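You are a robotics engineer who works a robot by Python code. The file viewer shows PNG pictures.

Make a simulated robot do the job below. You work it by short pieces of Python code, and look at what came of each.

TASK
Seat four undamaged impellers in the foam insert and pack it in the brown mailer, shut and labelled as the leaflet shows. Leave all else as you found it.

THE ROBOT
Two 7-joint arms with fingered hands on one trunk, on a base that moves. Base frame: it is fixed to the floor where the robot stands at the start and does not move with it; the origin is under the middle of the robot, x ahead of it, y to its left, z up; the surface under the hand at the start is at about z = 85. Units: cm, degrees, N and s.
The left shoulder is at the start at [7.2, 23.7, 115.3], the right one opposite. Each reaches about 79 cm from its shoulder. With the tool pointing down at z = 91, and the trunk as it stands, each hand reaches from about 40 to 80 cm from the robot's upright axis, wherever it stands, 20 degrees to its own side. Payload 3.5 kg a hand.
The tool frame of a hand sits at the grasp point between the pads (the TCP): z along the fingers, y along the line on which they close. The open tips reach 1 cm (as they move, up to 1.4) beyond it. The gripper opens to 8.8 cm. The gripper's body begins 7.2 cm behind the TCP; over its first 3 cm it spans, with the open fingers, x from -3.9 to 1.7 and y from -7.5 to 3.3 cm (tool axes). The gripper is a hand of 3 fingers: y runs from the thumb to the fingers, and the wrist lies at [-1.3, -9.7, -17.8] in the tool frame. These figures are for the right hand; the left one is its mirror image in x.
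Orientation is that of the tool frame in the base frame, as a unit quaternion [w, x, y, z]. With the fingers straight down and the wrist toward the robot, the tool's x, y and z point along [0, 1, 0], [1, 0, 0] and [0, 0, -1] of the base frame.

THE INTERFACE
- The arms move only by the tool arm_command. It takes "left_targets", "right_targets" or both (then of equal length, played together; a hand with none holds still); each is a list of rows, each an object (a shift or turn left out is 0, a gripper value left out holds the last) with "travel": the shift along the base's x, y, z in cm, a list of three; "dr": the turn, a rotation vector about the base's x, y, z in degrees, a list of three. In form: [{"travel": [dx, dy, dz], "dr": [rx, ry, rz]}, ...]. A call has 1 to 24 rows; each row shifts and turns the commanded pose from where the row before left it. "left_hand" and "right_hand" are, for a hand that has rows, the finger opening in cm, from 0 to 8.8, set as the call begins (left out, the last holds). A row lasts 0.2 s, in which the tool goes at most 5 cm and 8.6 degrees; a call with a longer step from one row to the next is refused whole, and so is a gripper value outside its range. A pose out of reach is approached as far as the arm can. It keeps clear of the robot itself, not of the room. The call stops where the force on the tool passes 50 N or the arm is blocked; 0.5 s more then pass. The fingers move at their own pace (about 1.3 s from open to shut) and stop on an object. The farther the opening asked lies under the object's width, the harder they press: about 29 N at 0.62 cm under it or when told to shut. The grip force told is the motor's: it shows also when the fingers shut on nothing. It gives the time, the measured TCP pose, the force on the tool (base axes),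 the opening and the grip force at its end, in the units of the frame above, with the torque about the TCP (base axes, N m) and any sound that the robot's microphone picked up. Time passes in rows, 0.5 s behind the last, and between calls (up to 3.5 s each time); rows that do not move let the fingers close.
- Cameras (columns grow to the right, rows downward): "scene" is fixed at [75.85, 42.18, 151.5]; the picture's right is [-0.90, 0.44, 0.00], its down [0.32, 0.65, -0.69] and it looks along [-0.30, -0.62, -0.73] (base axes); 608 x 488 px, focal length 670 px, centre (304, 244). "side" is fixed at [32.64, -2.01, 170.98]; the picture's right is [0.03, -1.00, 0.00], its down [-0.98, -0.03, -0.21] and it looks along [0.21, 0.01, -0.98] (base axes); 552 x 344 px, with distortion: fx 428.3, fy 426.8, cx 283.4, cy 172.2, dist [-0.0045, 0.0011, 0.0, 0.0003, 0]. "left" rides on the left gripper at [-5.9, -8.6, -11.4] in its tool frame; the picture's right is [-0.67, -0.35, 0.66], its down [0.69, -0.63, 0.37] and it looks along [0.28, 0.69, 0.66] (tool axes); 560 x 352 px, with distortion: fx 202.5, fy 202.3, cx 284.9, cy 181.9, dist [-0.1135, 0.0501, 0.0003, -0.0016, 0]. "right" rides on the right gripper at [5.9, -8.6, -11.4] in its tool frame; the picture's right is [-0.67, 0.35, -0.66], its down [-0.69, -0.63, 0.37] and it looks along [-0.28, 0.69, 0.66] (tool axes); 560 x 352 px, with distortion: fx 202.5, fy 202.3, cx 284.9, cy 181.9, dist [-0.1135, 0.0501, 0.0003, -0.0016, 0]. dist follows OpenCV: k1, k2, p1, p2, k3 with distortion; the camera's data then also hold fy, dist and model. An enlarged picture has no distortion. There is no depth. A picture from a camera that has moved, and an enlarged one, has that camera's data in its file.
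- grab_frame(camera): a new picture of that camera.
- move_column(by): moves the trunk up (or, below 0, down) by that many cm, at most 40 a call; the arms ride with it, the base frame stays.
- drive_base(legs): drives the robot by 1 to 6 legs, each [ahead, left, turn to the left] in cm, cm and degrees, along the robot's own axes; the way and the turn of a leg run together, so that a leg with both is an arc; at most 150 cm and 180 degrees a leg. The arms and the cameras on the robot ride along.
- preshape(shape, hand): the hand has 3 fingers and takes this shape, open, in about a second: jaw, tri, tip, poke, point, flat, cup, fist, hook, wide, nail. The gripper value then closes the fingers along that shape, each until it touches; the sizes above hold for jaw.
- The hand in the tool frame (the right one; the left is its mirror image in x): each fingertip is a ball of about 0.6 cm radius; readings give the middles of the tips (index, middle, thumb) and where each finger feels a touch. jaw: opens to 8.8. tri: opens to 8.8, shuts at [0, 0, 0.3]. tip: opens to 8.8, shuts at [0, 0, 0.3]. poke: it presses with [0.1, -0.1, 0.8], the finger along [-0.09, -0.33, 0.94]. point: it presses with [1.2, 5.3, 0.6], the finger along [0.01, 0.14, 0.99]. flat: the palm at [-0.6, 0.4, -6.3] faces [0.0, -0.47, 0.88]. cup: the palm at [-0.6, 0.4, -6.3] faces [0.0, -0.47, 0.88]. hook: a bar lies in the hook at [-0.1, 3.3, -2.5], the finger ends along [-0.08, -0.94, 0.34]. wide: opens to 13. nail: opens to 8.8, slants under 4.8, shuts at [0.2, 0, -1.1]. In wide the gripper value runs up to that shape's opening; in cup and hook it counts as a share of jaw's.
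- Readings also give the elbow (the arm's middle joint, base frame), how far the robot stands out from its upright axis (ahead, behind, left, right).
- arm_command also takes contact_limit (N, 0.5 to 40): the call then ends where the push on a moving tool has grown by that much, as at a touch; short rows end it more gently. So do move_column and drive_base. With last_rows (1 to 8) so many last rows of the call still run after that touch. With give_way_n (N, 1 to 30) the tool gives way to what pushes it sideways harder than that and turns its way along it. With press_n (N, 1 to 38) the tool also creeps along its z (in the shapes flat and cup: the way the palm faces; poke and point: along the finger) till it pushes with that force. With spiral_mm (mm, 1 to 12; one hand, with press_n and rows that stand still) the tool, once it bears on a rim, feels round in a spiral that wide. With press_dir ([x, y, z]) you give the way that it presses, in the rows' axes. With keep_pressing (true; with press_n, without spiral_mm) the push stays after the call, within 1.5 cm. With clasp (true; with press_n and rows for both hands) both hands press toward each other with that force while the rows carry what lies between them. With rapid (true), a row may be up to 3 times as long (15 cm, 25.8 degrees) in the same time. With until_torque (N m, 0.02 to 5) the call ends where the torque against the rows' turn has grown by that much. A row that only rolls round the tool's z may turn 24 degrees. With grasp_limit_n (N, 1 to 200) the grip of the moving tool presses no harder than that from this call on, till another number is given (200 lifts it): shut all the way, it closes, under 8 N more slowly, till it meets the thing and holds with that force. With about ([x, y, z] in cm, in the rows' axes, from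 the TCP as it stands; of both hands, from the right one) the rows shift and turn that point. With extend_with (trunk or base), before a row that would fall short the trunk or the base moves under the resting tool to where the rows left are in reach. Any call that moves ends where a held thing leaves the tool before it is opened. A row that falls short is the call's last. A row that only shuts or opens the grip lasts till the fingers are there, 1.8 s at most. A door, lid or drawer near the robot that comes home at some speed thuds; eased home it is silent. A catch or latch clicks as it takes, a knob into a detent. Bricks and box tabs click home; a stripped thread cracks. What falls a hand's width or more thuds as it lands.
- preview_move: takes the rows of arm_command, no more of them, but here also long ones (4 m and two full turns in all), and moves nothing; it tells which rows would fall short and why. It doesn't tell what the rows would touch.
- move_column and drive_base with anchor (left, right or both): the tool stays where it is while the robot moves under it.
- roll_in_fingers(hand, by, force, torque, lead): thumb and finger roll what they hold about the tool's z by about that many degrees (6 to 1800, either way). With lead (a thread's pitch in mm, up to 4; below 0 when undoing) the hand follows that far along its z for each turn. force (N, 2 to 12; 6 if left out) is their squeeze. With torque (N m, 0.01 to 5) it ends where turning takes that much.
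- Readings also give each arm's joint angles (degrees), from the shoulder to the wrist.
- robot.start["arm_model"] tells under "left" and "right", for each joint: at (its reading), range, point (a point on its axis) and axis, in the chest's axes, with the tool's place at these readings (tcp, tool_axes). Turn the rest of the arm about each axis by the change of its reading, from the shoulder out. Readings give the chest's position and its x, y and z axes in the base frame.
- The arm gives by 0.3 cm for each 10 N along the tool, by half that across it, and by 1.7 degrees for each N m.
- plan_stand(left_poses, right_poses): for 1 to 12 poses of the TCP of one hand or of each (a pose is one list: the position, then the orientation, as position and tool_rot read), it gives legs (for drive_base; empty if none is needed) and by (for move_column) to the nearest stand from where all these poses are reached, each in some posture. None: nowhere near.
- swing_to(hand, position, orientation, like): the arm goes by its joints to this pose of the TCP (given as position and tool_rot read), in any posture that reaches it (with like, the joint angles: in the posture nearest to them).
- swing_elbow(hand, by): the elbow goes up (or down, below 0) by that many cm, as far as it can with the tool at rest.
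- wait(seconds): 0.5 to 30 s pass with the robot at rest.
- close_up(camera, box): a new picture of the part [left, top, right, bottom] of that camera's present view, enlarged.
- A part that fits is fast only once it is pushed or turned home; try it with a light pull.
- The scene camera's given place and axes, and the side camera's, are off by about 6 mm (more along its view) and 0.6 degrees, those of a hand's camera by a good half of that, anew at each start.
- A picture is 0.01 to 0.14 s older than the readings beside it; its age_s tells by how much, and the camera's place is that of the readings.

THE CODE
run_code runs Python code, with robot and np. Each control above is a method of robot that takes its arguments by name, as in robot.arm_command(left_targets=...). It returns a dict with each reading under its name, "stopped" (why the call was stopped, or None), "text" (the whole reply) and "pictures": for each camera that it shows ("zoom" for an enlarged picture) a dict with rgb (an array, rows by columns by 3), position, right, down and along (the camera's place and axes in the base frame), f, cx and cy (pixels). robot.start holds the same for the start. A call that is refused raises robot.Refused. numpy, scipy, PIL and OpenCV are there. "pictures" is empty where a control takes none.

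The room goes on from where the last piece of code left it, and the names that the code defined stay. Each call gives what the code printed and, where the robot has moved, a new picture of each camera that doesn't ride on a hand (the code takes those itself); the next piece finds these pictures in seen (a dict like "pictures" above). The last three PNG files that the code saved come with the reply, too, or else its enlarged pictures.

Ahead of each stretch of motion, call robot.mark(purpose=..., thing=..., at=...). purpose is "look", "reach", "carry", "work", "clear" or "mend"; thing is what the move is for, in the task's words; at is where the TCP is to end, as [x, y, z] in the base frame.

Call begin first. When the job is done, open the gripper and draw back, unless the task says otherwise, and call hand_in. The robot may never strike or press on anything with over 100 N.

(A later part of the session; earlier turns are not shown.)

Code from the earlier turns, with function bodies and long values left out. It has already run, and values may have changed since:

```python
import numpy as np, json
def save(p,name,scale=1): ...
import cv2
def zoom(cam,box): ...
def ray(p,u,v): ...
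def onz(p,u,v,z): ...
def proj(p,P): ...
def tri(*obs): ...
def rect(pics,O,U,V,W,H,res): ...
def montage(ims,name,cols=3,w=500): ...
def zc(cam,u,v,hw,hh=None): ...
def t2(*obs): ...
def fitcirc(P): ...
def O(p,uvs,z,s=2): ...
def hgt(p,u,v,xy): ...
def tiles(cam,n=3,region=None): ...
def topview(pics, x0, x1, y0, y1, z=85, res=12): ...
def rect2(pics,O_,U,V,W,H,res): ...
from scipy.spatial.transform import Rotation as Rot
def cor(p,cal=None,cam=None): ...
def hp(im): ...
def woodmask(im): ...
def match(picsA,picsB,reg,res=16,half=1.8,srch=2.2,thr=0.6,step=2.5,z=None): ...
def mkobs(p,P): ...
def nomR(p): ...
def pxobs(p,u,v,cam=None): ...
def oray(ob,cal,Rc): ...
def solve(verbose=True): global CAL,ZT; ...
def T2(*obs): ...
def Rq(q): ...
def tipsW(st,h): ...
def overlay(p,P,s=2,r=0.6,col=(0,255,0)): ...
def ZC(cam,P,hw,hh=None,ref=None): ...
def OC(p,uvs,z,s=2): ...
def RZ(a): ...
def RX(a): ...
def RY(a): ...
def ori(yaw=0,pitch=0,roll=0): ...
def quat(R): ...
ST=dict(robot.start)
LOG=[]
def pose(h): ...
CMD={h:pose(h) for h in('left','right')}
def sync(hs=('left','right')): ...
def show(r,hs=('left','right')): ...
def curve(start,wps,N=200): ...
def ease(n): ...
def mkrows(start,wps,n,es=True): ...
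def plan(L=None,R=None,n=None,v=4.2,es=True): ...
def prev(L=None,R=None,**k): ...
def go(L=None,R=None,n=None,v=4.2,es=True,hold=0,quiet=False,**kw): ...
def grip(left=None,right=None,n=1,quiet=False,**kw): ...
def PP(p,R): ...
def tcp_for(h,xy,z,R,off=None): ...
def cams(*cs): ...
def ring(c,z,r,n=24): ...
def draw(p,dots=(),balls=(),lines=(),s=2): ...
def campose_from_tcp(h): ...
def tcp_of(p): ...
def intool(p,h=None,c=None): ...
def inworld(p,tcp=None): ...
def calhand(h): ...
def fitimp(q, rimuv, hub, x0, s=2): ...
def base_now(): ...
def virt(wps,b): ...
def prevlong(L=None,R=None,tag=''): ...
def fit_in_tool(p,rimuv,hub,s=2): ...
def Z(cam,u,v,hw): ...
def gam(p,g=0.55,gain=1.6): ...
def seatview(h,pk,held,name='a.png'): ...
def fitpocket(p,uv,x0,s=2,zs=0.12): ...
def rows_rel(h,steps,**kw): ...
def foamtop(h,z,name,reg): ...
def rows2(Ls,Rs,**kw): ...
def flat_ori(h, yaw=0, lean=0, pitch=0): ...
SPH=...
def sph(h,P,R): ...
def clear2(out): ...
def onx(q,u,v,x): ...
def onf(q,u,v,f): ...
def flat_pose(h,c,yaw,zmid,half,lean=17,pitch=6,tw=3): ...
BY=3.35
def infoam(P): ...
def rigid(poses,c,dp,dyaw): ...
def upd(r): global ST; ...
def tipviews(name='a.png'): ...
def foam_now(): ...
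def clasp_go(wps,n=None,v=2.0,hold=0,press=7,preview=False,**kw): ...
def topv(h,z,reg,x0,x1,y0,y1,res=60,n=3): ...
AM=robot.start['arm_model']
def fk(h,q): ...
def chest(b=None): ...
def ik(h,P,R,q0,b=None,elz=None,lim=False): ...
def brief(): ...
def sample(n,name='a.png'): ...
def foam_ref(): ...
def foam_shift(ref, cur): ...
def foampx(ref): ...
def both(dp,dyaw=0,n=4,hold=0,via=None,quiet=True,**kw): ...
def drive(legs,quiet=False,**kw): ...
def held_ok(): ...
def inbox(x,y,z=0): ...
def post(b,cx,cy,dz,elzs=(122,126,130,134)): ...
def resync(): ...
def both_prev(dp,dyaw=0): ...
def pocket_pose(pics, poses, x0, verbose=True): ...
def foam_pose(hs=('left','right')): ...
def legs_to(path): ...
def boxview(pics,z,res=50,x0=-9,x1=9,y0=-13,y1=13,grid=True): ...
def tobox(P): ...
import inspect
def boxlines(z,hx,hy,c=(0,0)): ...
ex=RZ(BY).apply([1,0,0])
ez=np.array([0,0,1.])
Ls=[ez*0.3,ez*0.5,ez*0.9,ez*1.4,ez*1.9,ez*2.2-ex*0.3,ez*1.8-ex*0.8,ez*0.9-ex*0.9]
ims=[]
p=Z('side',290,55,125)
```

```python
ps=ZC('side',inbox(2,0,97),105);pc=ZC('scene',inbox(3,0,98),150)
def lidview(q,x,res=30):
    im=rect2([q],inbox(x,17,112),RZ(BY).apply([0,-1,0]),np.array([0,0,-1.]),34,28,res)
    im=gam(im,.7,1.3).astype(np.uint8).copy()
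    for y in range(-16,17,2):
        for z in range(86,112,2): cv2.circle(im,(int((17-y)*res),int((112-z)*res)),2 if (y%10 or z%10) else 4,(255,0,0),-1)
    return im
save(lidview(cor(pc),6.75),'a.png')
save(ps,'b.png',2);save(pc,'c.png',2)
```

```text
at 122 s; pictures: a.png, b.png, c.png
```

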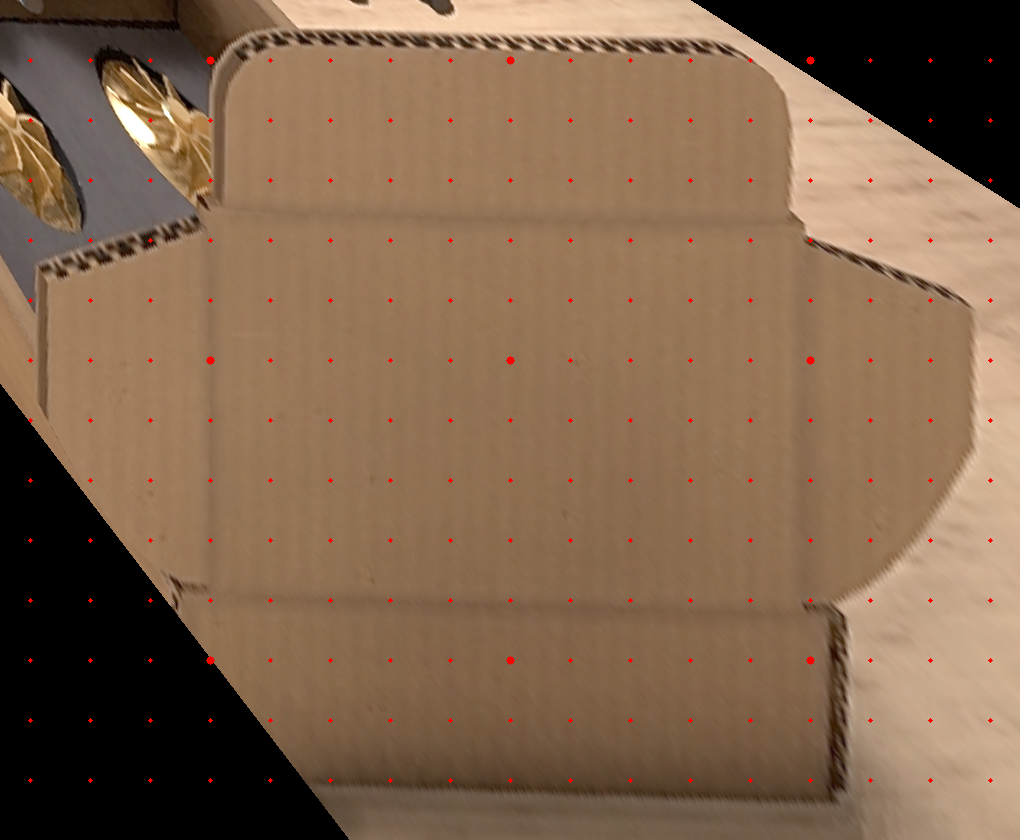

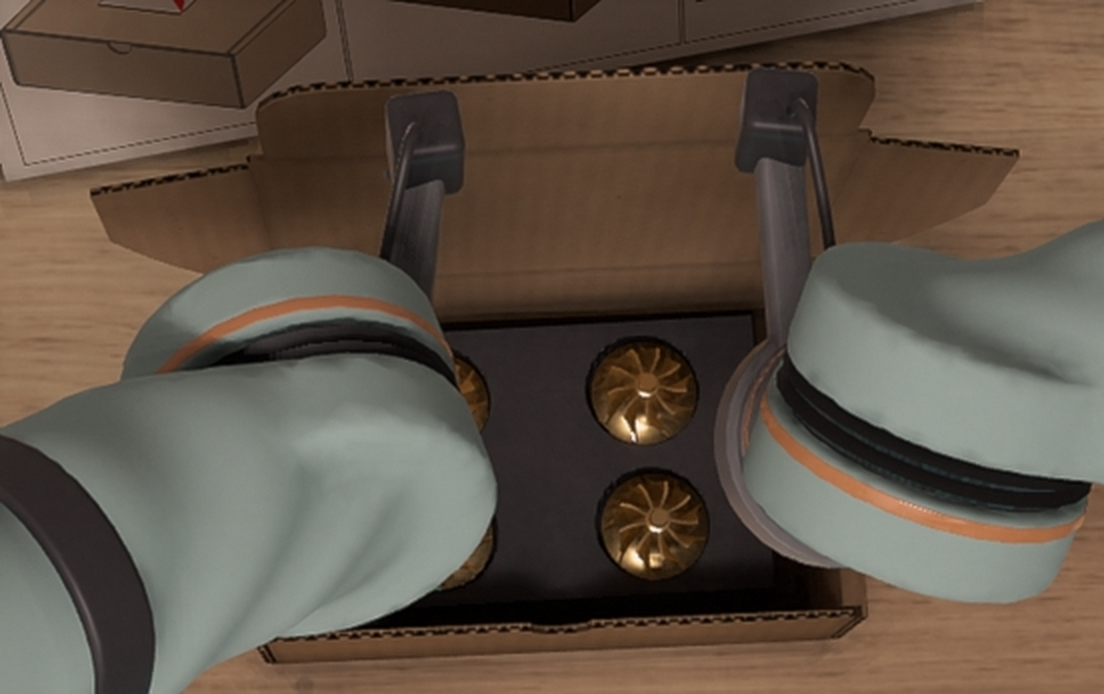

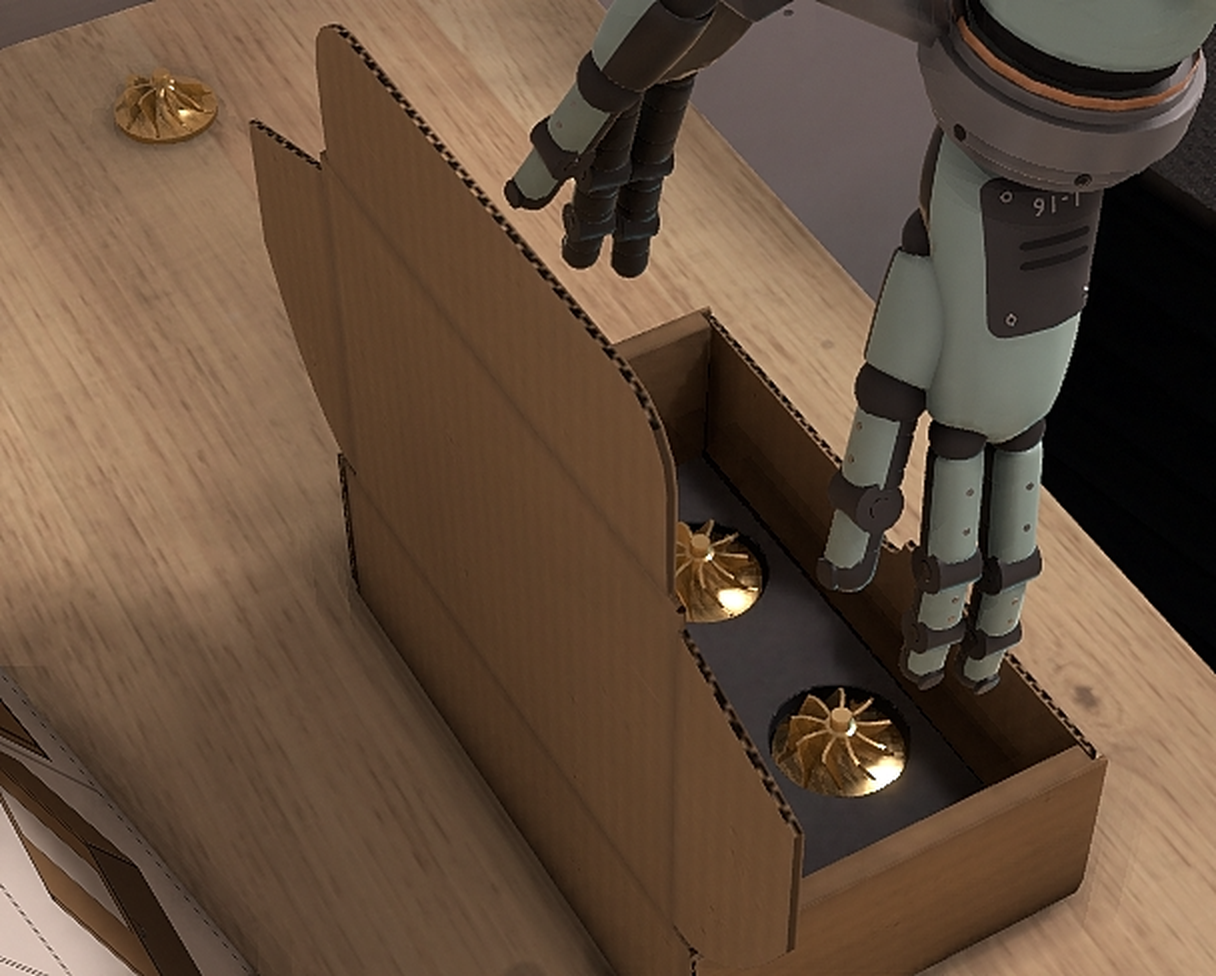

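```python
pts={'Ltip':((91,191),(797,832)),'Rtip':((1018,152),(254,122)),'Lroot':((247,167),(684,632)),'Rroot':((872,140),(321,166)),'FL':((258,648),(1100,757)),'FR':((864,610),(706,310))}
PT={}
for k,(a,b) in pts.items():
    o=T2((ps,*a),(pc,*b));P=o[0] if isinstance(o,tuple) else o;PT[k]=P;print(k,o,tobox(P))
for a,b in(('Ltip','Rtip'),('Lroot','Rroot'),('FL','FR')):
    d=PT[a]-PT[b];print(a,np.degrees(np.arctan2(-d[0],d[1])),np.linalg.norm(d),tobox((PT[a]+PT[b])/2))
for h,c in(('left',(300,200)),('right',(265,200))):
    p=Z(h,*c,170);q=inworld(p,pose(h));save(boxview([q],91.8,res=35),{'left':'a.png','right':'b.png'}[h])
print(AM['left']['range'],AM['right']['range'])
```

```text
Ltip (array([ 56.36,   9.91, 102.08]), [0.01, 0.01]) [  6.4   15.03 102.08]
Rtip (array([ 58.46, -20.09, 102.  ]), [0.06, 0.06]) [  6.74 -15.04 102.  ]
Lroot (array([ 56.67,   4.73, 103.86]), [0.01, 0.01]) [  6.41   9.84 103.86]
Rroot (array([ 58.09, -15.02, 103.91]), [0.01, 0.01]) [  6.67  -9.96 103.91]
FL (array([43.12,  4.66, 91.41]), [0.12, 0.12]) [-7.12 10.57 91.41]
FR (array([ 44.91, -16.85,  91.68]), [0.03, 0.03]) [ -6.6  -11.02  91.68]
Ltip 4.013799279478224 30.070488728483937 [  6.57  -0.01 102.04]
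Lroot 4.096639570866771 19.797939980123267 [  6.54  -0.06 103.88]
FL 4.740338830341226 21.592896856782 [-6.86 -0.23 91.55]
[[-66.0, 170.0], [-23.0, 147.0], [-147.0, 147.0], [2.0, 144.0], [-164.0, 164.0], [-164.0, 164.0], [-172.0, 172.0]] [[-66.0, 170.0], [-23.0, 147.0], [-147.0, 147.0], [2.0, 144.0], [-164.0, 164.0], [-164.0, 164.0], [-172.0, 172.0]]
at 122 s; pictures: a.png, b.png
```

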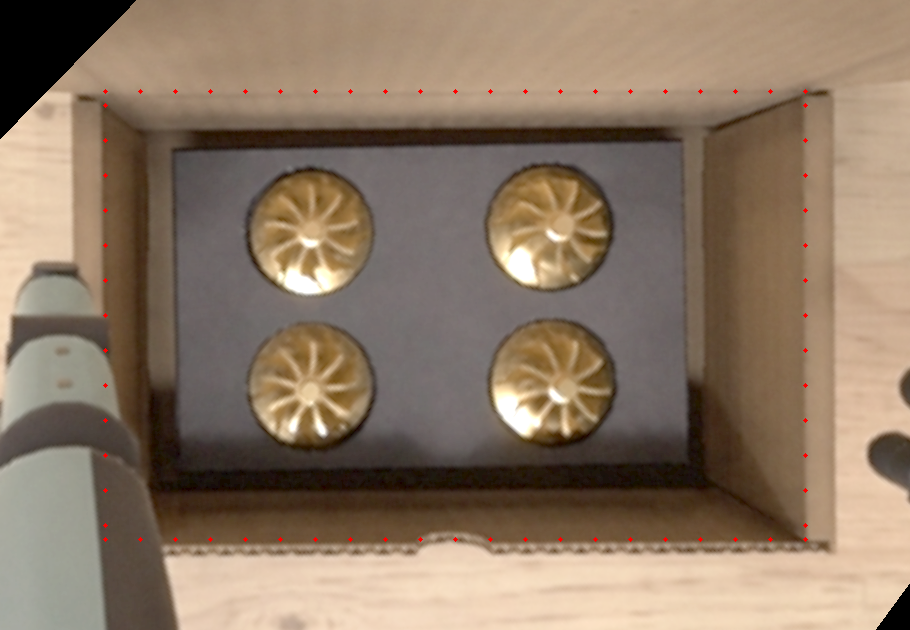

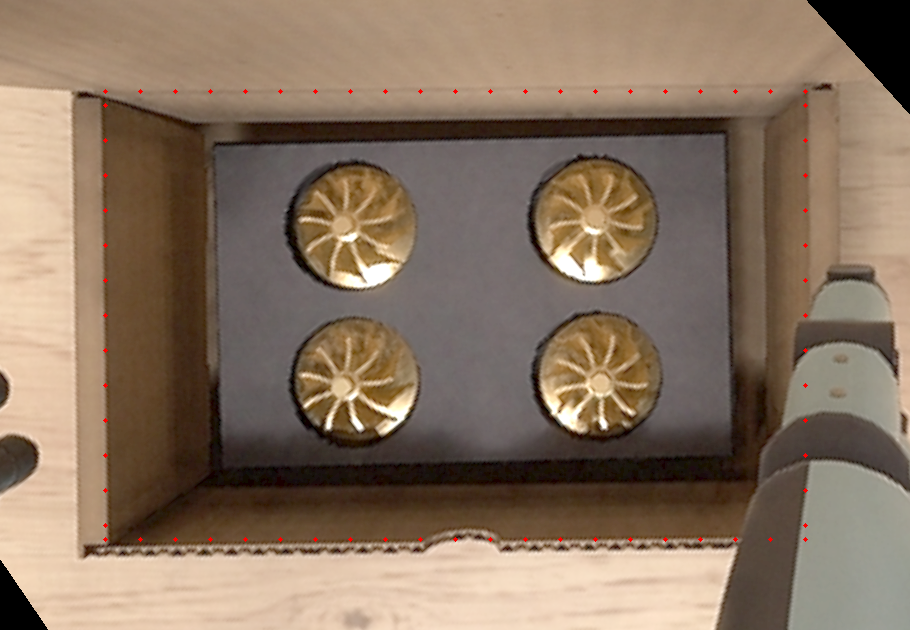

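```python
BY=4.0;BC=np.array([50.8,-5.5]);ex=RZ(BY).apply([1,0,0]);ey=RZ(BY).apply([0,1,0])
for k in PT: print(k,tobox(PT[k]))
sync()
SG={'left':1,'right':-1}
def wing_pose(h,th,al=62,d=3.5,z=100.0,back=0,thh=None,off=0,lx=6.6,cy=9.8):
    s=SG[h];t=np.radians(th);u=np.array([-np.sin(t),s*np.cos(t),0]);n=np.array([np.cos(t),s*np.sin(t),0])
    P=np.array([lx,cy*s,z])+d*u
    t2=np.radians(th if thh is None else thh);u2=np.array([-np.sin(t2),s*np.cos(t2),0]);n2=np.array([np.cos(t2),s*np.sin(t2),0]);a=np.radians(al)
    tz=-u2*np.sin(a)-ez*np.cos(a);R=Rot.from_matrix(np.stack([np.cross(n2,tz),n2,tz],1))
    return inbox(*(P-(0.3+back)*tz+off*n2)),RZ(BY)*R
B1=np.array([1.5,-3.0,3.0])
def moved(pz,b1):
    n=base_now();Rr=RZ(b1[2]-n[2]);return (Rr.apply(pz[0]-[n[0],n[1],0])+[b1[0],b1[1],0],Rr*pz[1])
for h in CMD: print(h,'after drive',tobox(moved(CMD[h],B1)[0]))
for al in(50,62,75):
    W={h:[wing_pose(h,0,al,back=6),wing_pose(h,0,al),wing_pose(h,30,al),wing_pose(h,60,al),wing_pose(h,115,al,thh=60,off=-1.5)] for h in CMD}
    prevlong(virt(W['left'],B1),virt(W['right'],B1),f'al{al}')
    for h in CMD:
        q=np.array(ST[h+'_joint angles']);f,g,L=curve(moved(CMD[h],B1),W[h][:1]);
        for s in np.linspace(0,L,8)[1:]: q,e,pts=ik(h,f(s),g(s),q,B1,lim=True)
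        for w in W[h]:
            q,e,pts=ik(h,*w,q,B1,lim=True);print('  ',h,np.round(q),e,np.round(pts[3]))
```

```text
Ltip [  6.62  14.98 102.08]
Rtip [  6.62 -15.09 102.  ]
Lroot [  6.57   9.79 103.86]
Rroot [  6.61 -10.01 103.91]
FL [-6.95 10.67 91.41]
FR [ -6.67 -10.92  91.68]
left after drive [ -4.08  11.72 101.69]
right after drive [ -4.59   7.68 101.92]
al50 every row is in reach
   left [ 116.   75. -119.  111.   53.   -4.  120.] 0.0 [ 25.  43. 128.]
   left [  99.   69. -100.  110.   42.  -16.  132.] 0.0 [ 29.  42. 122.]
   left [ 79.  61. -73. 126.  47. -79. 169.] 0.01 [ 30.  42. 114.]
   left [  46.   12.  -35.  121.   36. -143.  169.] 0.01 [27. 24. 92.]
   left [  47.    3.  -37.  116.   29. -145.  169.] 0.0 [27. 19. 92.]
   right [  71.   86.  -65.  101.  -64.   31. -158.] 0.0 [ 25. -52. 118.]
   right [  74.   81.  -74.  105.  -77.   21. -141.] 0.0 [ 28. -51. 117.]
   right [  51.   74.  -44.  125. -162.   61.  -75.] 0.36 [ 26. -51. 110.]
   right [ 139.   43. -144.  130. -162.   74.   11.] 0.83 [ 33. -29. 136.]
   right [ 139.   36. -140.  130. -161.   79.   13.] 0.0 [ 34. -26. 136.]
al62 every row is in reach
   left [ 91.  79. -96. 109.  31.   1. 135.] 0.0 [ 24.  46. 121.]
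   left [ 81.  70. -84. 109.  28. -10. 139.] 0.0 [ 27.  44. 116.]
   left [ 62.  59. -61. 127.  30. -73. 169.] 0.01 [ 27.  43. 108.]
   left [  42.   16.  -40.  124.   19. -126.  169.] 0.0 [25. 27. 91.]
   left [  43.    8.  -42.  119.   14. -128.  169.] 0.0 [25. 22. 90.]
   right [ 109.   83. -126.   97. -135.  -31.  -42.] 0.0 [ 27. -49. 125.]
   right [  99.   79. -114.  102. -128.  -20.  -57.] 0.0 [ 29. -49. 123.]
   right [  28.   55.  -16.  124. -162.   59.  -91.] 0.71 [ 22. -49.  98.]
   right [ 140.   35. -147.  130. -166.   81.   25.] 3.01 [ 34. -25. 136.]
   right [ 142.   23. -146.  130. -164.   82.   34.] 1.68 [ 33. -19. 136.]
al75 every row is in reach
   left [ 62.  75. -66. 105.  12.   8. 146.] 0.0 [ 23.  47. 113.]
   left [ 62.  66. -65. 106.  13.  -3. 147.] 0.0 [ 25.  45. 110.]
   left [ 46.  53. -50. 126.  11. -63. 169.] 0.0 [ 24.  43. 101.]
   left [  35.   18.  -42.  123.   -2. -107.  169.] 0.0 [22. 28. 89.]
   left [  37.    9.  -45.  119.   -7. -109.  169.] 0.0 [22. 23. 89.]
   right [  74.   84.  -88.   93. -142.  -36.  -32.] 0.0 [ 26. -52. 118.]
   right [  71.   79.  -82.   98. -141.  -24.  -43.] 0.0 [ 28. -51. 115.]
   right [  18.   33.   -4.  123. -161.   53. -106.] 0.1 [ 18. -42.  90.]
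   right [   9.  -25.   14.  126. -168.   44. -152.] 5.87 [ 10. -14.  87.]
   right [   3.  -27.    5.  125. -168.   36. -152.] 6.7 [  8. -13.  87.]
at 122 s; pictures: scene, side
```

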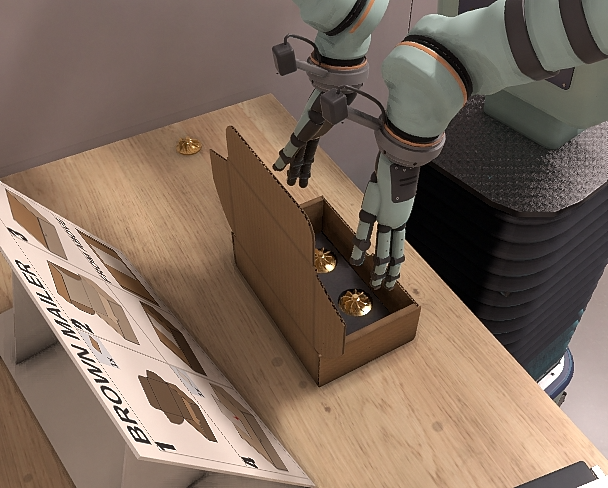

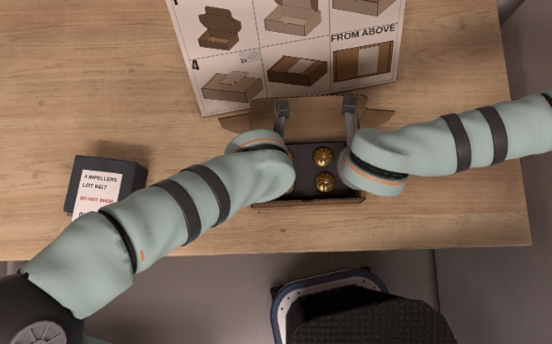

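```python
for h in('left','right'):
    m=AM[h];print(h,m['at'])
    for a,p in zip(m['axis'],m['point']): print('  ',a,p)
    A=np.array(m['axis']);print('  angles',[round(float(np.degrees(np.arccos(np.clip(A[i]@A[i+1]/np.linalg.norm(A[i])/np.linalg.norm(A[i+1]),-1,1))))) for i in range(6)])
    Rt=np.array(m['tool_axes']);print('  j7 axis in tool',Rt@A[6],' pt',Rt@(np.array(m['point'][6])-m['tcp']),Rt@(np.array(m['point'][5])-m['tcp']))
print([ (round(l.get('time',0)),l['left_joint angles'],l['right_joint angles']) for l in LOG[::6] if 'left_joint angles' in l and 'right_joint angles' in l])
```

```text
left [68.12, 66.64, -42.86, 134.36, 97.96, -117.0, 114.43]
   [0.0009, -0.9554, -0.2954] [3.64, 17.31, 0.08]
   [0.37, -0.2742, 0.8877] [5.49, 23.68, 1.28]
   [-0.6033, -0.7975, 0.0051] [10.94, 30.88, 1.24]
   [0.2662, -0.2074, -0.9413] [25.82, 46.06, 2.1]
   [-0.1156, 0.9627, -0.2448] [29.64, 37.75, 5.01]
   [-0.9104, 0.3571, -0.2088] [31.89, 19.04, 9.77]
   [-0.7108, -0.0003, 0.7034] [35.8, 19.04, 5.9]
  angles [90, 90, 90, 90, 60, 60]
  j7 axis in tool [-0.  -0.6 -0.8]  pt [  1.26  -6.38 -13.39] [  1.26  -9.69 -17.79]
right [84.15, 77.49, -54.2, 129.71, -141.57, 102.69, -139.39]
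   [-0.0009, -0.9553, 0.2956] [3.64, -17.29, 0.09]
   [-0.099, -0.2941, -0.9507] [5.62, -23.5, 1.8]
   [0.4922, -0.8447, 0.21] [10.06, -31.13, 3.7]
   [-0.4256, -0.0231, 0.9046] [22.63, -47.4, 9.2]
   [0.2696, 0.9511, 0.1511] [27.59, -39.59, 11.73]
   [-0.0414, 0.6572, -0.7526] [32.83, -21.1, 14.67]
   [0.7107, 0.0002, -0.7035] [36.74, -21.1, 10.8]
  angles [90, 90, 90, 90, 60, 60]
  j7 axis in tool [0.  0.6 0.8]  pt [ -1.27  -6.38 -13.39] [ -1.27  -9.69 -17.78]
[(4, [86.1, -0.7, -70.0, 77.6, 65.7, -87.8, 87.5], [92.5, 69.0, -104.4, 74.8, -91.4, 33.0, -170.8]), (17, [63.4, 78.3, -52.2, 131.8, 83.1, -73.1, 67.4], [108.8, 80.5, -100.0, 134.0, -129.6, 53.9, -134.0]), (30, [77.5, 32.3, -56.4, 38.3, 73.2, -58.9, 40.7], [102.4, 24.0, -96.3, 93.2, -136.2, 52.9, -127.1]), (43, [53.6, 66.4, -47.3, 106.9, 96.8, -62.8, 12.2], [103.3, 18.0, -98.4, 110.5, -150.6, 58.0, -117.1]), (56, [65.8, 92.5, -58.5, 120.7, 119.9, -72.1, 166.2], [104.5, 24.3, -86.6, 79.1, -105.6, 81.8, -49.6]), (68, [135.8, 39.0, -125.7, 99.8, 142.0, -48.8, 168.4], [105.2, 46.1, -83.8, 99.7, -108.1, 85.1, -34.8]), (77, [118.0, 36.4, -122.7, 87.9, 133.9, -46.2, 151.4], [95.9, 40.5, -87.9, 93.0, -116.5, 77.5, -22.2]), (81, [118.2, 35.9, -122.9, 87.8, 133.8, -46.5, 151.9], [96.2, 40.1, -88.0, 92.5, -116.4, 78.0, -22.3]), (85, [118.5, 35.4, -123.0, 87.7, 133.8, -46.6, 152.4], [96.6, 39.2, -88.2, 91.5, -116.3, 78.6, -22.5]), (91, [119.3, 35.9, -123.0, 88.1, 134.3, -47.6, 152.7], [97.3, 39.6, -88.2, 91.9, -115.9, 79.3, -22.8]), (112, [136.2, 51.4, -125.3, 115.6, 130.8, -48.2, 164.2], [107.6, 41.7, -83.1, 110.5, -114.1, 88.8, -8.3])]
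at 122 s; pictures: none, as the robot has not moved
```

```python
def wrap(q): return (np.array(q)+180)%360-180
def both_branches(h,P,R,b,elz):
    s=SG[h];out={}
    for j5 in(-120,0,120):
        for j6 in(-60,60):
            q0=np.array([80,65,-70,115,j5,j6,0.])
            q,e,pts=ik(h,P,R,q0,b,elz=elz);q[4:]=wrap(q[4:])
            if e<0.05 and 0<q[3]<150 and -30<q[1]<150 and abs(pts[3][2]-elz)<2 and s*(pts[3][1]-b[1])>20: out[np.sign(q[5])]=(np.round(q).astype(int),np.round(pts[3]).astype(int))
            if len(out)==2: return out
    return out
import time;t0=time.time()
for al in(30,60,85):
    for th in(0,20,40,60):
        for elz in(120,):
            o=both_branches('left',*wing_pose('left',th,al),B1,elz);o2=both_branches('right',*wing_pose('right',th,al),B1,elz)
            print(al,th,'L',[tuple(o[k][0][4:]) for k in sorted(o)],[tuple(o[k][1]) for k in o][:1],'R',[tuple(o2[k][0][4:]) for k in sorted(o2)],[tuple(o2[k][1]) for k in o2][:1])
print(time.time()-t0)
```

```text
30 0 L [(np.int64(75), np.int64(-50), np.int64(107)), (np.int64(-132), np.int64(50), np.int64(-100))] [(np.int64(30), np.int64(41), np.int64(120))] R [(np.int64(90), np.int64(-41), np.int64(77)), (np.int64(-111), np.int64(41), np.int64(-124))] [(np.int64(29), np.int64(-49), np.int64(120))]
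30 20 L [(np.int64(69), np.int64(-75), np.int64(144)), (np.int64(-153), np.int64(75), np.int64(-78))] [(np.int64(32), np.int64(39), np.int64(120))] R [(np.int64(70), np.int64(-56), np.int64(117)), (np.int64(-143), np.int64(60), np.int64(-89))] [(np.int64(27), np.int64(-47), np.int64(120))]
30 40 L [(np.int64(80), np.int64(-103), np.int64(176)), (np.int64(-165), np.int64(103), np.int64(-68))] [(np.int64(34), np.int64(35), np.int64(120))] R [(np.int64(72), np.int64(-87), np.int64(158)), (np.int64(-159), np.int64(87), np.int64(-73))] [(np.int64(32), np.int64(-47), np.int64(120))]
30 60 L [(np.int64(100), np.int64(-128), np.int64(-152)), (np.int64(-172), np.int64(128), np.int64(-64))] [(np.int64(36), np.int64(30), np.int64(120))] R [(np.int64(88), np.int64(-116), np.int64(-169)), (np.int64(-169), np.int64(116), np.int64(-66))] [(np.int64(36), np.int64(-42), np.int64(120))]
60 0 L [(np.int64(-5), np.int64(-10), np.int64(177)), (np.int64(171), np.int64(10), np.int64(-9))] [(np.int64(28), np.int64(43), np.int64(120))] R [(np.int64(-164), np.int64(-13), np.int64(-28)), (np.int64(10), np.int64(13), np.int64(145))] [(np.int64(28), np.int64(-50), np.int64(120))]
60 20 L [(np.int64(17), np.int64(-49), np.int64(-175)), (np.int64(172), np.int64(49), np.int64(-21))] [(np.int64(29), np.int64(43), np.int64(120))] R [(np.int64(173), np.int64(24), np.int64(-17))] [(np.int64(26), np.int64(-51), np.int64(120))]
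60 40 L [(np.int64(39), np.int64(-89), np.int64(-152)), (np.int64(166), np.int64(90), np.int64(-25))] [(np.int64(32), np.int64(38), np.int64(120))] R [(np.int64(22), np.int64(-59), np.int64(-170)), (np.int64(167), np.int64(65), np.int64(-23))] [(np.int64(29), np.int64(-49), np.int64(120))]
60 60 L [(np.int64(71), np.int64(-125), np.int64(-122)), (np.int64(163), np.int64(125), np.int64(-31))] [(np.int64(36), np.int64(31), np.int64(120))] R [(np.int64(49), np.int64(-107), np.int64(-140)), (np.int64(161), np.int64(107), np.int64(-28))] [(np.int64(34), np.int64(-44), np.int64(120))]
85 0 L [(np.int64(-69), np.int64(-46), np.int64(-85)), (np.int64(87), np.int64(47), np.int64(70))] [(np.int64(31), np.int64(40), np.int64(120))] R [(np.int64(-95), np.int64(-52), np.int64(-58)), (np.int64(58), np.int64(52), np.int64(94))] [(np.int64(32), np.int64(-47), np.int64(120))]
85 20 L [(np.int64(-23), np.int64(-66), np.int64(-115)), (np.int64(121), np.int64(66), np.int64(29))] [(np.int64(31), np.int64(40), np.int64(120))] R [(np.int64(-52), np.int64(-50), np.int64(-102)), (np.int64(101), np.int64(50), np.int64(51))] [(np.int64(29), np.int64(-49), np.int64(120))]
85 40 L [(np.int64(16), np.int64(-104), np.int64(-109)), (np.int64(131), np.int64(104), np.int64(6))] [(np.int64(35), np.int64(34), np.int64(120))] R [(np.int64(-11), np.int64(-81), np.int64(-116)), (np.int64(123), np.int64(81), np.int64(17))] [(np.int64(32), np.int64(-47), np.int64(120))]
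85 60 L [(np.int64(64), np.int64(-141), np.int64(-81)), (np.int64(135), np.int64(141), np.int64(-11))] [(np.int64(37), np.int64(26), np.int64(120))] R [(np.int64(33), np.int64(-124), np.int64(-97)), (np.int64(127), np.int64(124), np.int64(-3))] [(np.int64(37), np.int64(-40), np.int64(120))]
5.191610813140869
at 122 s; pictures: none, as the robot has not moved
```

```python
print(SPH)
AL=25;B1=np.array([1.5,-2.0,2.5])
def wing_push(h,th,thh,d,op,al=None,z=100.3,lx=6.6,cy=9.8,gap=0.74):
    # pose with the index tip's ball on the wing's outer face (wing at th), the hand turned by thh, jaw open by op
    s=SG[h];t=np.radians(th);u=np.array([-np.sin(t),s*np.cos(t),0]);n=np.array([np.cos(t),s*np.sin(t),0])
    _,R=wing_pose(h,thh,al or AL);tip=np.array([-s*0.5,op/2+0.6,0.3])
    return inbox(*(np.array([lx,cy*s,z])+d*u+gap*n))-R.apply(tip),R
W={h:[wing_pose(h,0,AL,3.6,100.3,back=5),wing_pose(h,0,AL,3.6,100.3),wing_pose(h,25,AL,3.6,100.3),wing_pose(h,50,AL,3.6,100.3),wing_push(h,80,40,3.4,3),wing_push(h,115,30,3.1,3)] for h in CMD}
prevlong(virt(W['left'],B1),virt(W['right'],B1),'plan')
for h in CMD:
    q=np.array(ST[h+'_joint angles']);f,g,L=curve(moved(CMD[h],B1),W[h][:1]);
    for s in np.linspace(0,L,8)[1:]: q,e,pts=ik(h,f(s),g(s),q,B1,lim=True);print('     .',np.round(q),e,np.round(pts[3]))
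    for w in W[h]:
        q,e,pts=ik(h,*w,q,B1,lim=True);print('  ',h,np.round(q),e,np.round(pts[3]),np.round(tobox(w[0]),1))
for a,b in zip(W['left'],W['right']):
    A,ra=sph('left',*a);B,rb=sph('right',*b);print(np.round((np.linalg.norm(A[:,None]-B[None],axis=2)-ra[:,None]-rb[None]).min(),1),end=' ')
```

```text
[[ -1.3  -9.7 -17.8   5. ]
 [ -0.8  -4.5 -12.5   3.6]
 [ -0.5   0.   -8.    2.8]
 [  0.    4.   -3.5   1.5]
 [  0.    2.    0.    1.2]
 [  0.   -2.    0.    1. ]
 [  0.   -3.5  -6.    2. ]
 [  5.9  -8.6 -11.4   2.5]
 [  2.5  -9.  -14.    1.5]]
plan left hand would fall short: row 4 (row 4: joint 7 at its end (1 is at the shoulder); short by 0.8 cm and 12.0 degrees; the last pose is in reach with the trunk moved by 5.0 cm; with extend_with the robot looks for a place from which the rows are in reach)
     . [ 137.   54. -124.  115.  126.  -51.  157.] 0.0 [ 29.  33. 136.]
     . [ 136.   55. -124.  115.  119.  -50.  150.] 0.0 [ 29.  33. 136.]
     . [ 135.   57. -123.  114.  111.  -49.  143.] 0.0 [ 28.  34. 135.]
     . [ 134.   58. -122.  114.  104.  -47.  135.] 0.0 [ 28.  35. 135.]
     . [ 132.   60. -121.  113.   97.  -44.  126.] 0.0 [ 28.  36. 134.]
     . [ 130.   62. -120.  112.   90.  -40.  116.] 0.0 [ 28.  37. 133.]
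     . [ 128.   63. -118.  110.   85.  -34.  104.] 0.0 [ 28.  38. 132.]
   left [ 128.   63. -118.  110.   85.  -34.  104.] 0.0 [ 28.  38. 132.] [  6.6  15.6 105.1]
   left [ 120.   59. -115.  109.   72.  -36.  117.] 0.0 [ 31.  37. 129.] [  6.6  13.5 100.6]
   left [ 126.   51. -117.  116.   74.  -62.  159.] 0.0 [ 32.  33. 132.] [  5.   13.2 100.6]
   left [ 152.   19. -145.  108.  107.  -43.  171.] 1.31 [ 27.  14. 139.] [  3.7  12.2 100.6]
   left [ 155.   18. -145.  113.   98.  -36.  171.] 1.58 [ 26.  13. 140.] [  1.4  10.2 100.4]
   left [  92.   45.  -74.  118.   84. -112.  169.] 0.09 [ 36.  34. 117.] [  1.4   8.6 100.4]
     . [ 110.   49.  -86.  114. -115.   87.  -24.] 0.0 [ 37. -34. 126.]
     . [ 111.   56.  -89.  117. -118.   83.  -39.] 0.0 [ 36. -37. 127.]
     . [ 111.   63.  -91.  118. -120.   77.  -54.] 0.0 [ 34. -40. 127.]
     . [ 110.   69.  -93.  118. -121.   70.  -69.] 0.0 [ 32. -43. 127.]
     . [ 109.   75.  -94.  116. -119.   61.  -87.] 0.0 [ 30. -45. 126.]
     . [ 106.   80.  -94.  112. -112.   51. -108.] 0.0 [ 29. -47. 126.]
     . [ 103.   83.  -92.  106. -100.   44. -134.] 0.0 [ 27. -48. 125.]
   right [ 103.   83.  -92.  106. -100.   44. -134.] 0.0 [ 27. -48. 125.] [  6.6 -15.6 105.1]
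   right [  98.   79.  -93.  108. -110.   39. -123.] 0.0 [ 29. -47. 123.] [  6.6 -13.5 100.6]
   right [  99.   77.  -91.  120. -143.   65.  -85.] 0.0 [ 30. -47. 123.] [  5.  -13.2 100.6]
   right [ 106.   67.  -96.  123. -153.   94.  -65.] 0.0 [ 33. -42. 125.] [  3.7 -12.2 100.6]
   right [ 105.   69.  -95.  128. -154.   89.  -67.] 0.0 [ 33. -43. 125.] [  1.4 -10.2 100.4]
   right [ 104.   70.  -94.  128. -152.   80.  -72.] 0.0 [ 32. -44. 124.] [  1.4  -8.6 100.4]
25.2 21.0 13.1 5.5 3.6 2.7
at 122 s; pictures: scene, side
```

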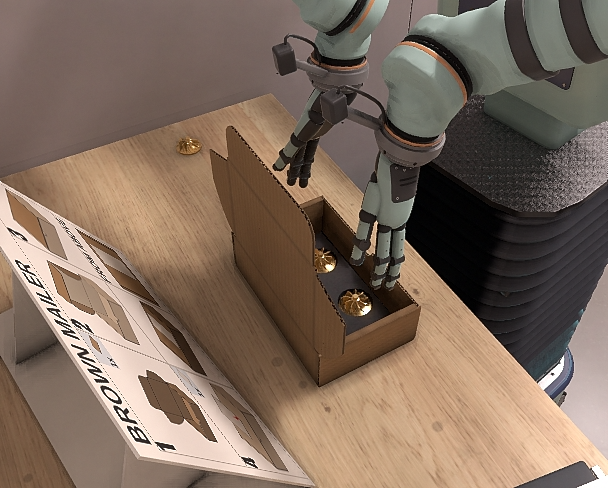

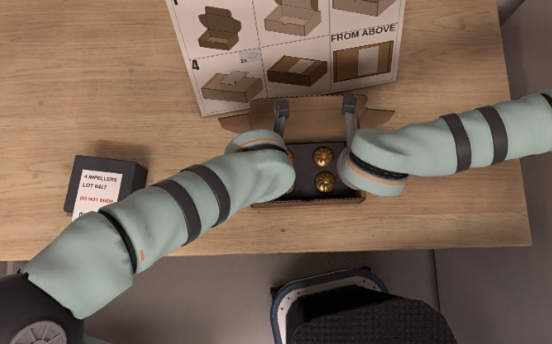

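```python
for al in(0,10,18,25):
    for elz in(112,120,128,134):
        q=np.array([110,60,-100,115,80,-50,110.]);row=[]
        for th in(0,25,40,50,60):
            q,e,pts=ik('left',*wing_pose('left',th,al,3.6,100.3),q,B1,elz=elz);row.append(tuple(int(x) for x in q[4:]))
        print(al,elz,row,np.round(pts[3]))
for al in(0,8,15):
    Wl=[wing_pose('left',0,al,3.6,100.3,back=5),wing_pose('left',0,al,3.6,100.3),wing_pose('left',25,al,3.6,100.3),wing_pose('left',40,al,3.6,100.3),wing_pose('left',50,al,3.6,100.3),wing_pose('left',60,al,3.6,100.3)]
    prevlong(virt(Wl,B1),None,f'al{al}')
```

```text
0 112 [(86, -113, 107), (102, -142, 150), (128, -171, 189), (144, -179, 209), (152, -179, 220)] [ 38.  25. 116.]
0 120 [(88, -93, 108), (101, -118, 145), (113, -132, 166), (123, -141, 181), (133, -149, 195)] [ 38.  25. 120.]
0 128 [(90, -72, 109), (102, -94, 140), (113, -105, 156), (121, -111, 166), (130, -115, 175)] [ 36.  22. 128.]
0 134 [(92, -52, 108), (106, -73, 135), (118, -81, 147), (127, -85, 154), (138, -88, 158)] [ 32.  16. 134.]
10 112 [(83, -99, 105), (92, -127, 147), (106, -148, 176), (127, -170, 204), (144, -179, 226)] [ 38.  27. 114.]
10 120 [(84, -80, 107), (92, -107, 146), (103, -122, 168), (112, -132, 183), (122, -141, 198)] [ 38.  27. 120.]
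10 128 [(84, -60, 109), (93, -85, 145), (103, -98, 163), (111, -105, 174), (119, -111, 184)] [ 36.  25. 128.]
10 134 [(84, -41, 112), (94, -65, 143), (105, -77, 158), (114, -83, 166), (123, -87, 173)] [ 33.  20. 134.]
18 112 [(80, -87, 104), (84, -116, 146), (96, -136, 173), (109, -153, 195), (137, -179, 230)] [ 37.  28. 113.]
18 120 [(80, -69, 107), (84, -97, 148), (95, -115, 171), (104, -126, 186), (114, -136, 202)] [ 37.  29. 120.]
18 128 [(79, -49, 111), (84, -78, 150), (94, -93, 169), (102, -101, 181), (111, -108, 192)] [ 36.  26. 128.]
18 134 [(75, -31, 118), (83, -59, 152), (95, -73, 167), (104, -80, 176), (113, -85, 184)] [ 33.  21. 134.]
25 112 [(78, -77, 103), (77, -106, 146), (87, -128, 173), (98, -143, 193), (118, -164, 220)] [ 37.  30. 112.]
25 120 [(77, -59, 107), (77, -89, 150), (87, -109, 174), (96, -121, 190), (106, -132, 206)] [ 37.  30. 120.]
25 128 [(73, -39, 114), (75, -71, 155), (86, -89, 175), (95, -98, 188), (104, -107, 199)] [ 36.  27. 128.]
25 134 [(61, -22, 129), (72, -54, 161), (85, -70, 177), (95, -78, 186), (105, -84, 194)] [ 33.  22. 134.]
al0 left hand would fall short: row 3, 4, 5, 6 (row 3: the arm would meet the other arm; short by 0.2 cm and 4.0 degrees; the last pose is in reach with the trunk moved by -10.0 cm; with extend_with the robot looks for a place from which the rows are in reach)
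al8 left hand would fall short: row 4, 5, 6 (row 4: the arm would meet the other arm; short by 0.7 cm and 12.0 degrees; the last pose is in reach with the trunk moved by -10.0 cm; with extend_with the robot looks for a place from which the rows are in reach)
al15 left hand would fall short: row 4, 5, 6 (row 4: the arm would meet the other arm; short by 0.2 cm and 4.0 degrees; the last pose is in reach with the trunk moved by -10.0 cm; with extend_with the robot looks for a place from which the rows are in reach)
at 122 s; pictures: scene, side
```

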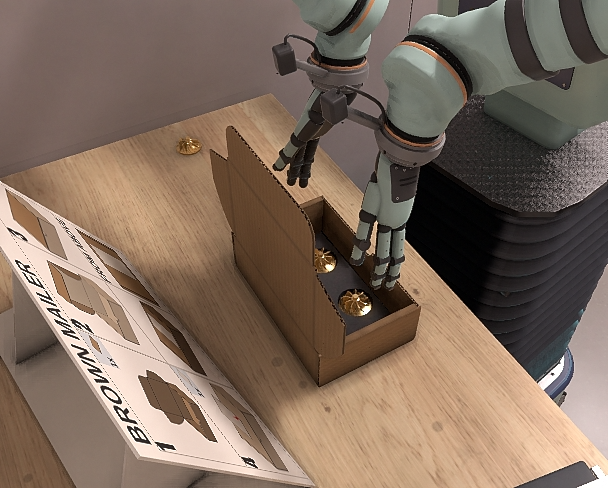

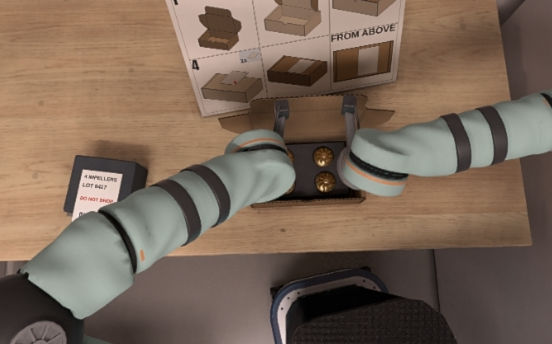

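```python
def lab_ori(psi,pitch,thumb_up):
    # label plane pitched (far end down) about base y; hand points along azimuth psi in that plane
    tz=np.array([np.cos(np.radians(psi)),np.sin(np.radians(psi)),0]);ty=-ez if thumb_up else ez
    return RY(pitch)*Rot.from_matrix(np.stack([np.cross(ty,tz),ty,tz],1))
def fmt(o): return ' | '.join(str([int(x) for x in o[k][0]])+'e'+str([int(x) for x in o[k][1]]) for k in sorted(o))
for tu in(False,True):
    for psi in(0,-35,-70):
        for nm,P,pt,yw in(('pick',[38,33.7,92.6],0 if tu else 15,-5),('place',[45.8,-7.9,94],15 if tu else 28,4)):
            for elz in(95,110):
                o=both_branches('left',np.array(P,float),RZ(yw)*lab_ori(psi,pt,tu),B1,elz);print('up' if tu else 'dn',psi,nm,elz,fmt(o))
```

```text
dn 0 pick 95 [-27, 41, -2, 123, -124, -38, 177]e[-9, 41, 95] | [-27, 41, -2, 123, 37, 38, -22]e[-9, 41, 95]
dn 0 pick 110 [17, 87, -74, 125, -58, -104, 176]e[9, 52, 110] | [17, 87, -74, 125, 56, 104, -70]e[9, 52, 110]
dn 0 place 95 [59, 8, -85, 103, 1, -137, 138]e[30, 20, 95] | [59, 8, -85, 103, 77, 137, -146]e[30, 20, 95]
dn 0 place 110 
dn -35 pick 95 [-18, 46, 5, 104, -162, -60, -107]e[-4, 44, 95] | [-18, 46, 5, 104, -14, 60, 41]e[-4, 44, 95]
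dn -35 pick 110 [184, 135, -231, 97, -101, -91, -136]e[7, 50, 110] | [7, 87, -55, 106, 32, 91, -14]e[7, 52, 110]
dn -35 place 95 [53, 27, -83, 114, -34, -86, 137]e[29, 31, 95] | [53, 27, -83, 114, 96, 86, -92]e[29, 31, 95]
dn -35 place 110 [90, 19, -117, 113, 12, -130, -172]e[38, 22, 110] | [90, 19, -117, 113, 97, 130, -86]e[38, 22, 110]
dn -70 pick 95 [3, 52, -7, 78, -150, -103, -66]e[6, 46, 95] | [3, 52, -7, 78, -34, 103, 50]e[6, 46, 95]
dn -70 pick 110 [54, 78, -108, 80, -79, -134, -90]e[19, 50, 110] | [54, 78, -108, 80, 1, 134, -10]e[19, 50, 110]
dn -70 place 95 [48, 34, -75, 102, 68, 49, -21]e[27, 35, 95]
dn -70 place 110 [88, 27, -124, 101, -35, -104, -150]e[37, 27, 110] | [88, 27, -124, 101, 80, 104, -35]e[37, 27, 110]
up 0 pick 95 [-22, 43, 12, 146, 51, -68, -142]e[-6, 43, 95] | [-22, 43, 12, 146, -167, 68, 1]e[-6, 43, 95]
up 0 pick 110 [144, 145, -177, 145, 19, -44, -111]e[-3, 49, 110] | [-28, 79, 2, 146, 177, 50, 53]e[-1, 52, 110]
up 0 place 95 
up 0 place 110 
up -35 pick 95 [-18, 44, 26, 128, 107, -77, 163]e[-4, 44, 95] | [-18, 44, 26, 128, -116, 77, -60]e[-4, 44, 95]
up -35 pick 110 [143, 147, -162, 126, 113, -38, 140]e[-4, 49, 110] | [143, 147, -162, 126, -86, 38, -60]e[-4, 49, 110]
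up -35 place 95 [54, 18, -53, 120, 60, -108, -91]e[30, 26, 95] | [54, 18, -53, 120, 171, 108, 20]e[30, 26, 95]
up -35 place 110 [83, 31, -80, 121, 61, -83, -71]e[37, 29, 110] | [83, 31, -80, 121, -167, 83, 62]e[37, 29, 110]
up -70 pick 95 [0, 49, 22, 105, 141, -114, 148]e[5, 46, 95] | [0, 49, 22, 105, -114, 114, -107]e[5, 46, 95]
up -70 pick 110 [-8, 83, -1, 104, 155, -73, 113]e[5, 52, 110] | [-8, 83, -1, 104, -66, 73, -107]e[5, 52, 110]
up -70 place 95 [49, 28, -43, 114, 83, -78, -149]e[28, 32, 95] | [49, 28, -43, 114, -141, 78, -12]e[28, 32, 95]
up -70 place 110 [78, 45, -79, 115, 77, -38, -140]e[34, 36, 110] | [78, 45, -79, 115, -122, 38, 20]e[34, 36, 110]
at 122 s; pictures: none, as the robot has not moved
```

```python
B1=np.array([3.0,-4.0,3.0]);b0=base_now();mx=[]
for t in np.linspace(0,1,6):
    b=b0+(B1-b0)*t
    mx.append([round(float(tobox(moved(CMD[h],b)[0]+moved(CMD[h],b)[1].apply([-SG[h]*5.9,-8.6,-11.4]))[0]),1) for h in CMD])
print(mx)
AL=8
W={h:[wing_pose(h,0,AL,3.6,100.3,back=5),wing_pose(h,0,AL,3.6,100.3),wing_pose(h,25,AL,3.6,100.3),wing_pose(h,48,AL,3.6,100.3),wing_push(h,80,38,3.4,3.5,al=20),wing_push(h,115,28,3.1,3.5,al=30)] for h in CMD}
prevlong(virt(W['left'],B1),virt(W['right'],B1),'plan')
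for a,b in zip(W['left'],W['right']):
    A,ra=sph('left',*a);B,rb=sph('right',*b);print(np.round((np.linalg.norm(A[:,None]-B[None],axis=2)-ra[:,None]-rb[None]).min(),1),end=' ')
print(legs_to([(B1[:2],B1[2])]))
```

```text
[[1.6, 1.7], [1.7, 1.5], [1.8, 1.2], [1.7, 0.9], [1.6, 0.5], [1.5, -0.0]]
plan left hand would fall short: row 5, 6 (row 5: joint 7 at its end (1 is at the shoulder); short by 0.5 cm and 2.0 degrees; the last pose is in reach with the trunk moved by 5.0 cm; with extend_with the robot looks for a place from which the rows are in reach)
14.8 13.4 6.2 1.0 2.1 5.1 [[-1.0580602956505716, 16.892723534432445, -10.7]]
at 122 s; pictures: scene, side
```

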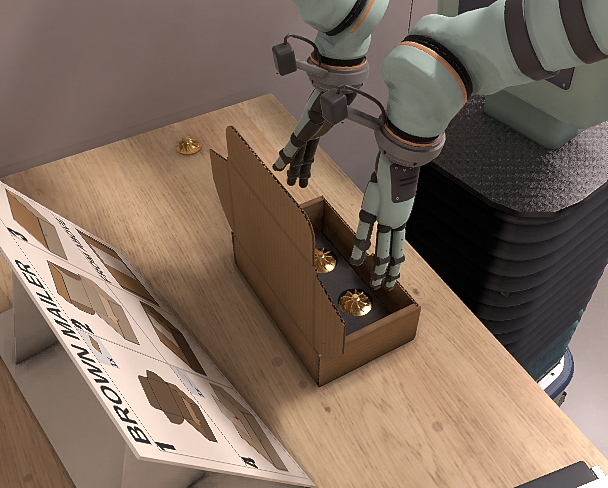

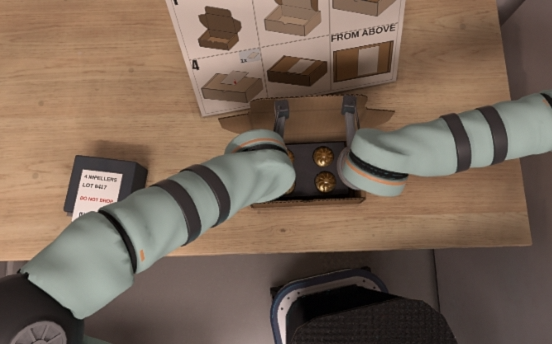

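```python
robot.mark(purpose='reach',thing='side wings of the mailer lid',at=[float(x) for x in wing_pose('right',0,25,3.6,100.3)[0]])
r=drive(legs_to([(B1[:2],B1[2])]))
sync()
ALS={'left':8,'right':22}
for thh1,thh2,a1,a2 in((38,28,20,30),(32,22,18,28),(30,18,15,25)):
    W={h:[wing_pose(h,0,ALS[h],3.6,100.3,back=5),wing_pose(h,0,ALS[h],3.6,100.3),wing_pose(h,25,ALS[h],3.6,100.3),wing_pose(h,48,ALS[h],3.6,100.3),wing_push(h,80,thh1,3.4,3.5,al=max(a1,ALS[h])),wing_push(h,115,thh2,3.1,3.5,al=a2)] for h in CMD}
    prevlong(W['left'],W['right'],'plan')
for h in CMD: print(h,tobox(CMD[h][0]),[np.round(tobox(t),1) for t in tipsW(ST,h)])
```

```text
t 123.8 stopped: None
  left [ 47.39   4.85 101.64] err [-0.   -0.06 -0.05] [-0.04  0.03 -0.03] F [-0.4, -0.1, 0.2] T [0.01, 0.01, -0.02] open 8.04 grip 0.1
  right [ 47.16   0.91 101.93] err [0.   0.06 0.01] [-0.19  0.03  0.09] F [-0.6, 0.6, 0.0] T [-0.02, 0.03, -0.01] open 0.01 grip 0.1
    left_fingertips: [[-0.99, 8.03, -2.12], [0.92, 8.88, -1.62], [-3.36, 4.76, -4.01]]
    left_joint angles: [137.8, 53.7, -124.6, 116.2, 133.3, -51.3, 163.4]
    left_elbow: [29.63, 30.77, 136.29]
    right_fingertips: [[1.0, 8.18, -2.07], [-0.9, 8.89, -1.58], [3.4, 4.83, -3.97]]
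    right_joint angles: [109.4, 43.1, -82.2, 111.5, -112.2, 90.2, -9.0]
    right_elbow: [40.27, -32.28, 125.03]
    robot x, y, heading: [2.77, -3.63, 2.9]
    chest position: [4.67, -3.66, 114.62]
    stops so far: 2
plan left hand would fall short: row 5, 6 (row 5: joint 7 at its end (1 is at the shoulder); short by 0.7 cm and 3.0 degrees; the last pose is in reach with the trunk moved by 5.0 cm; with extend_with the robot looks for a place from which the rows are in reach)
plan every row is in reach
plan every row is in reach
left [ -2.68  10.56 101.64] [array([-0.2, 17.5, 97.7]), array([-1.9, 18. , 96.5]), array([  1.5,  16.3, 101.6])]
right [ -3.18   6.65 101.93] [array([-3.8, -0.8, 97.8]), array([-5.6, -0.4, 96.7]), array([ -1.7,  -0.3, 101.8])]
at 124 s; pictures: scene, side
```

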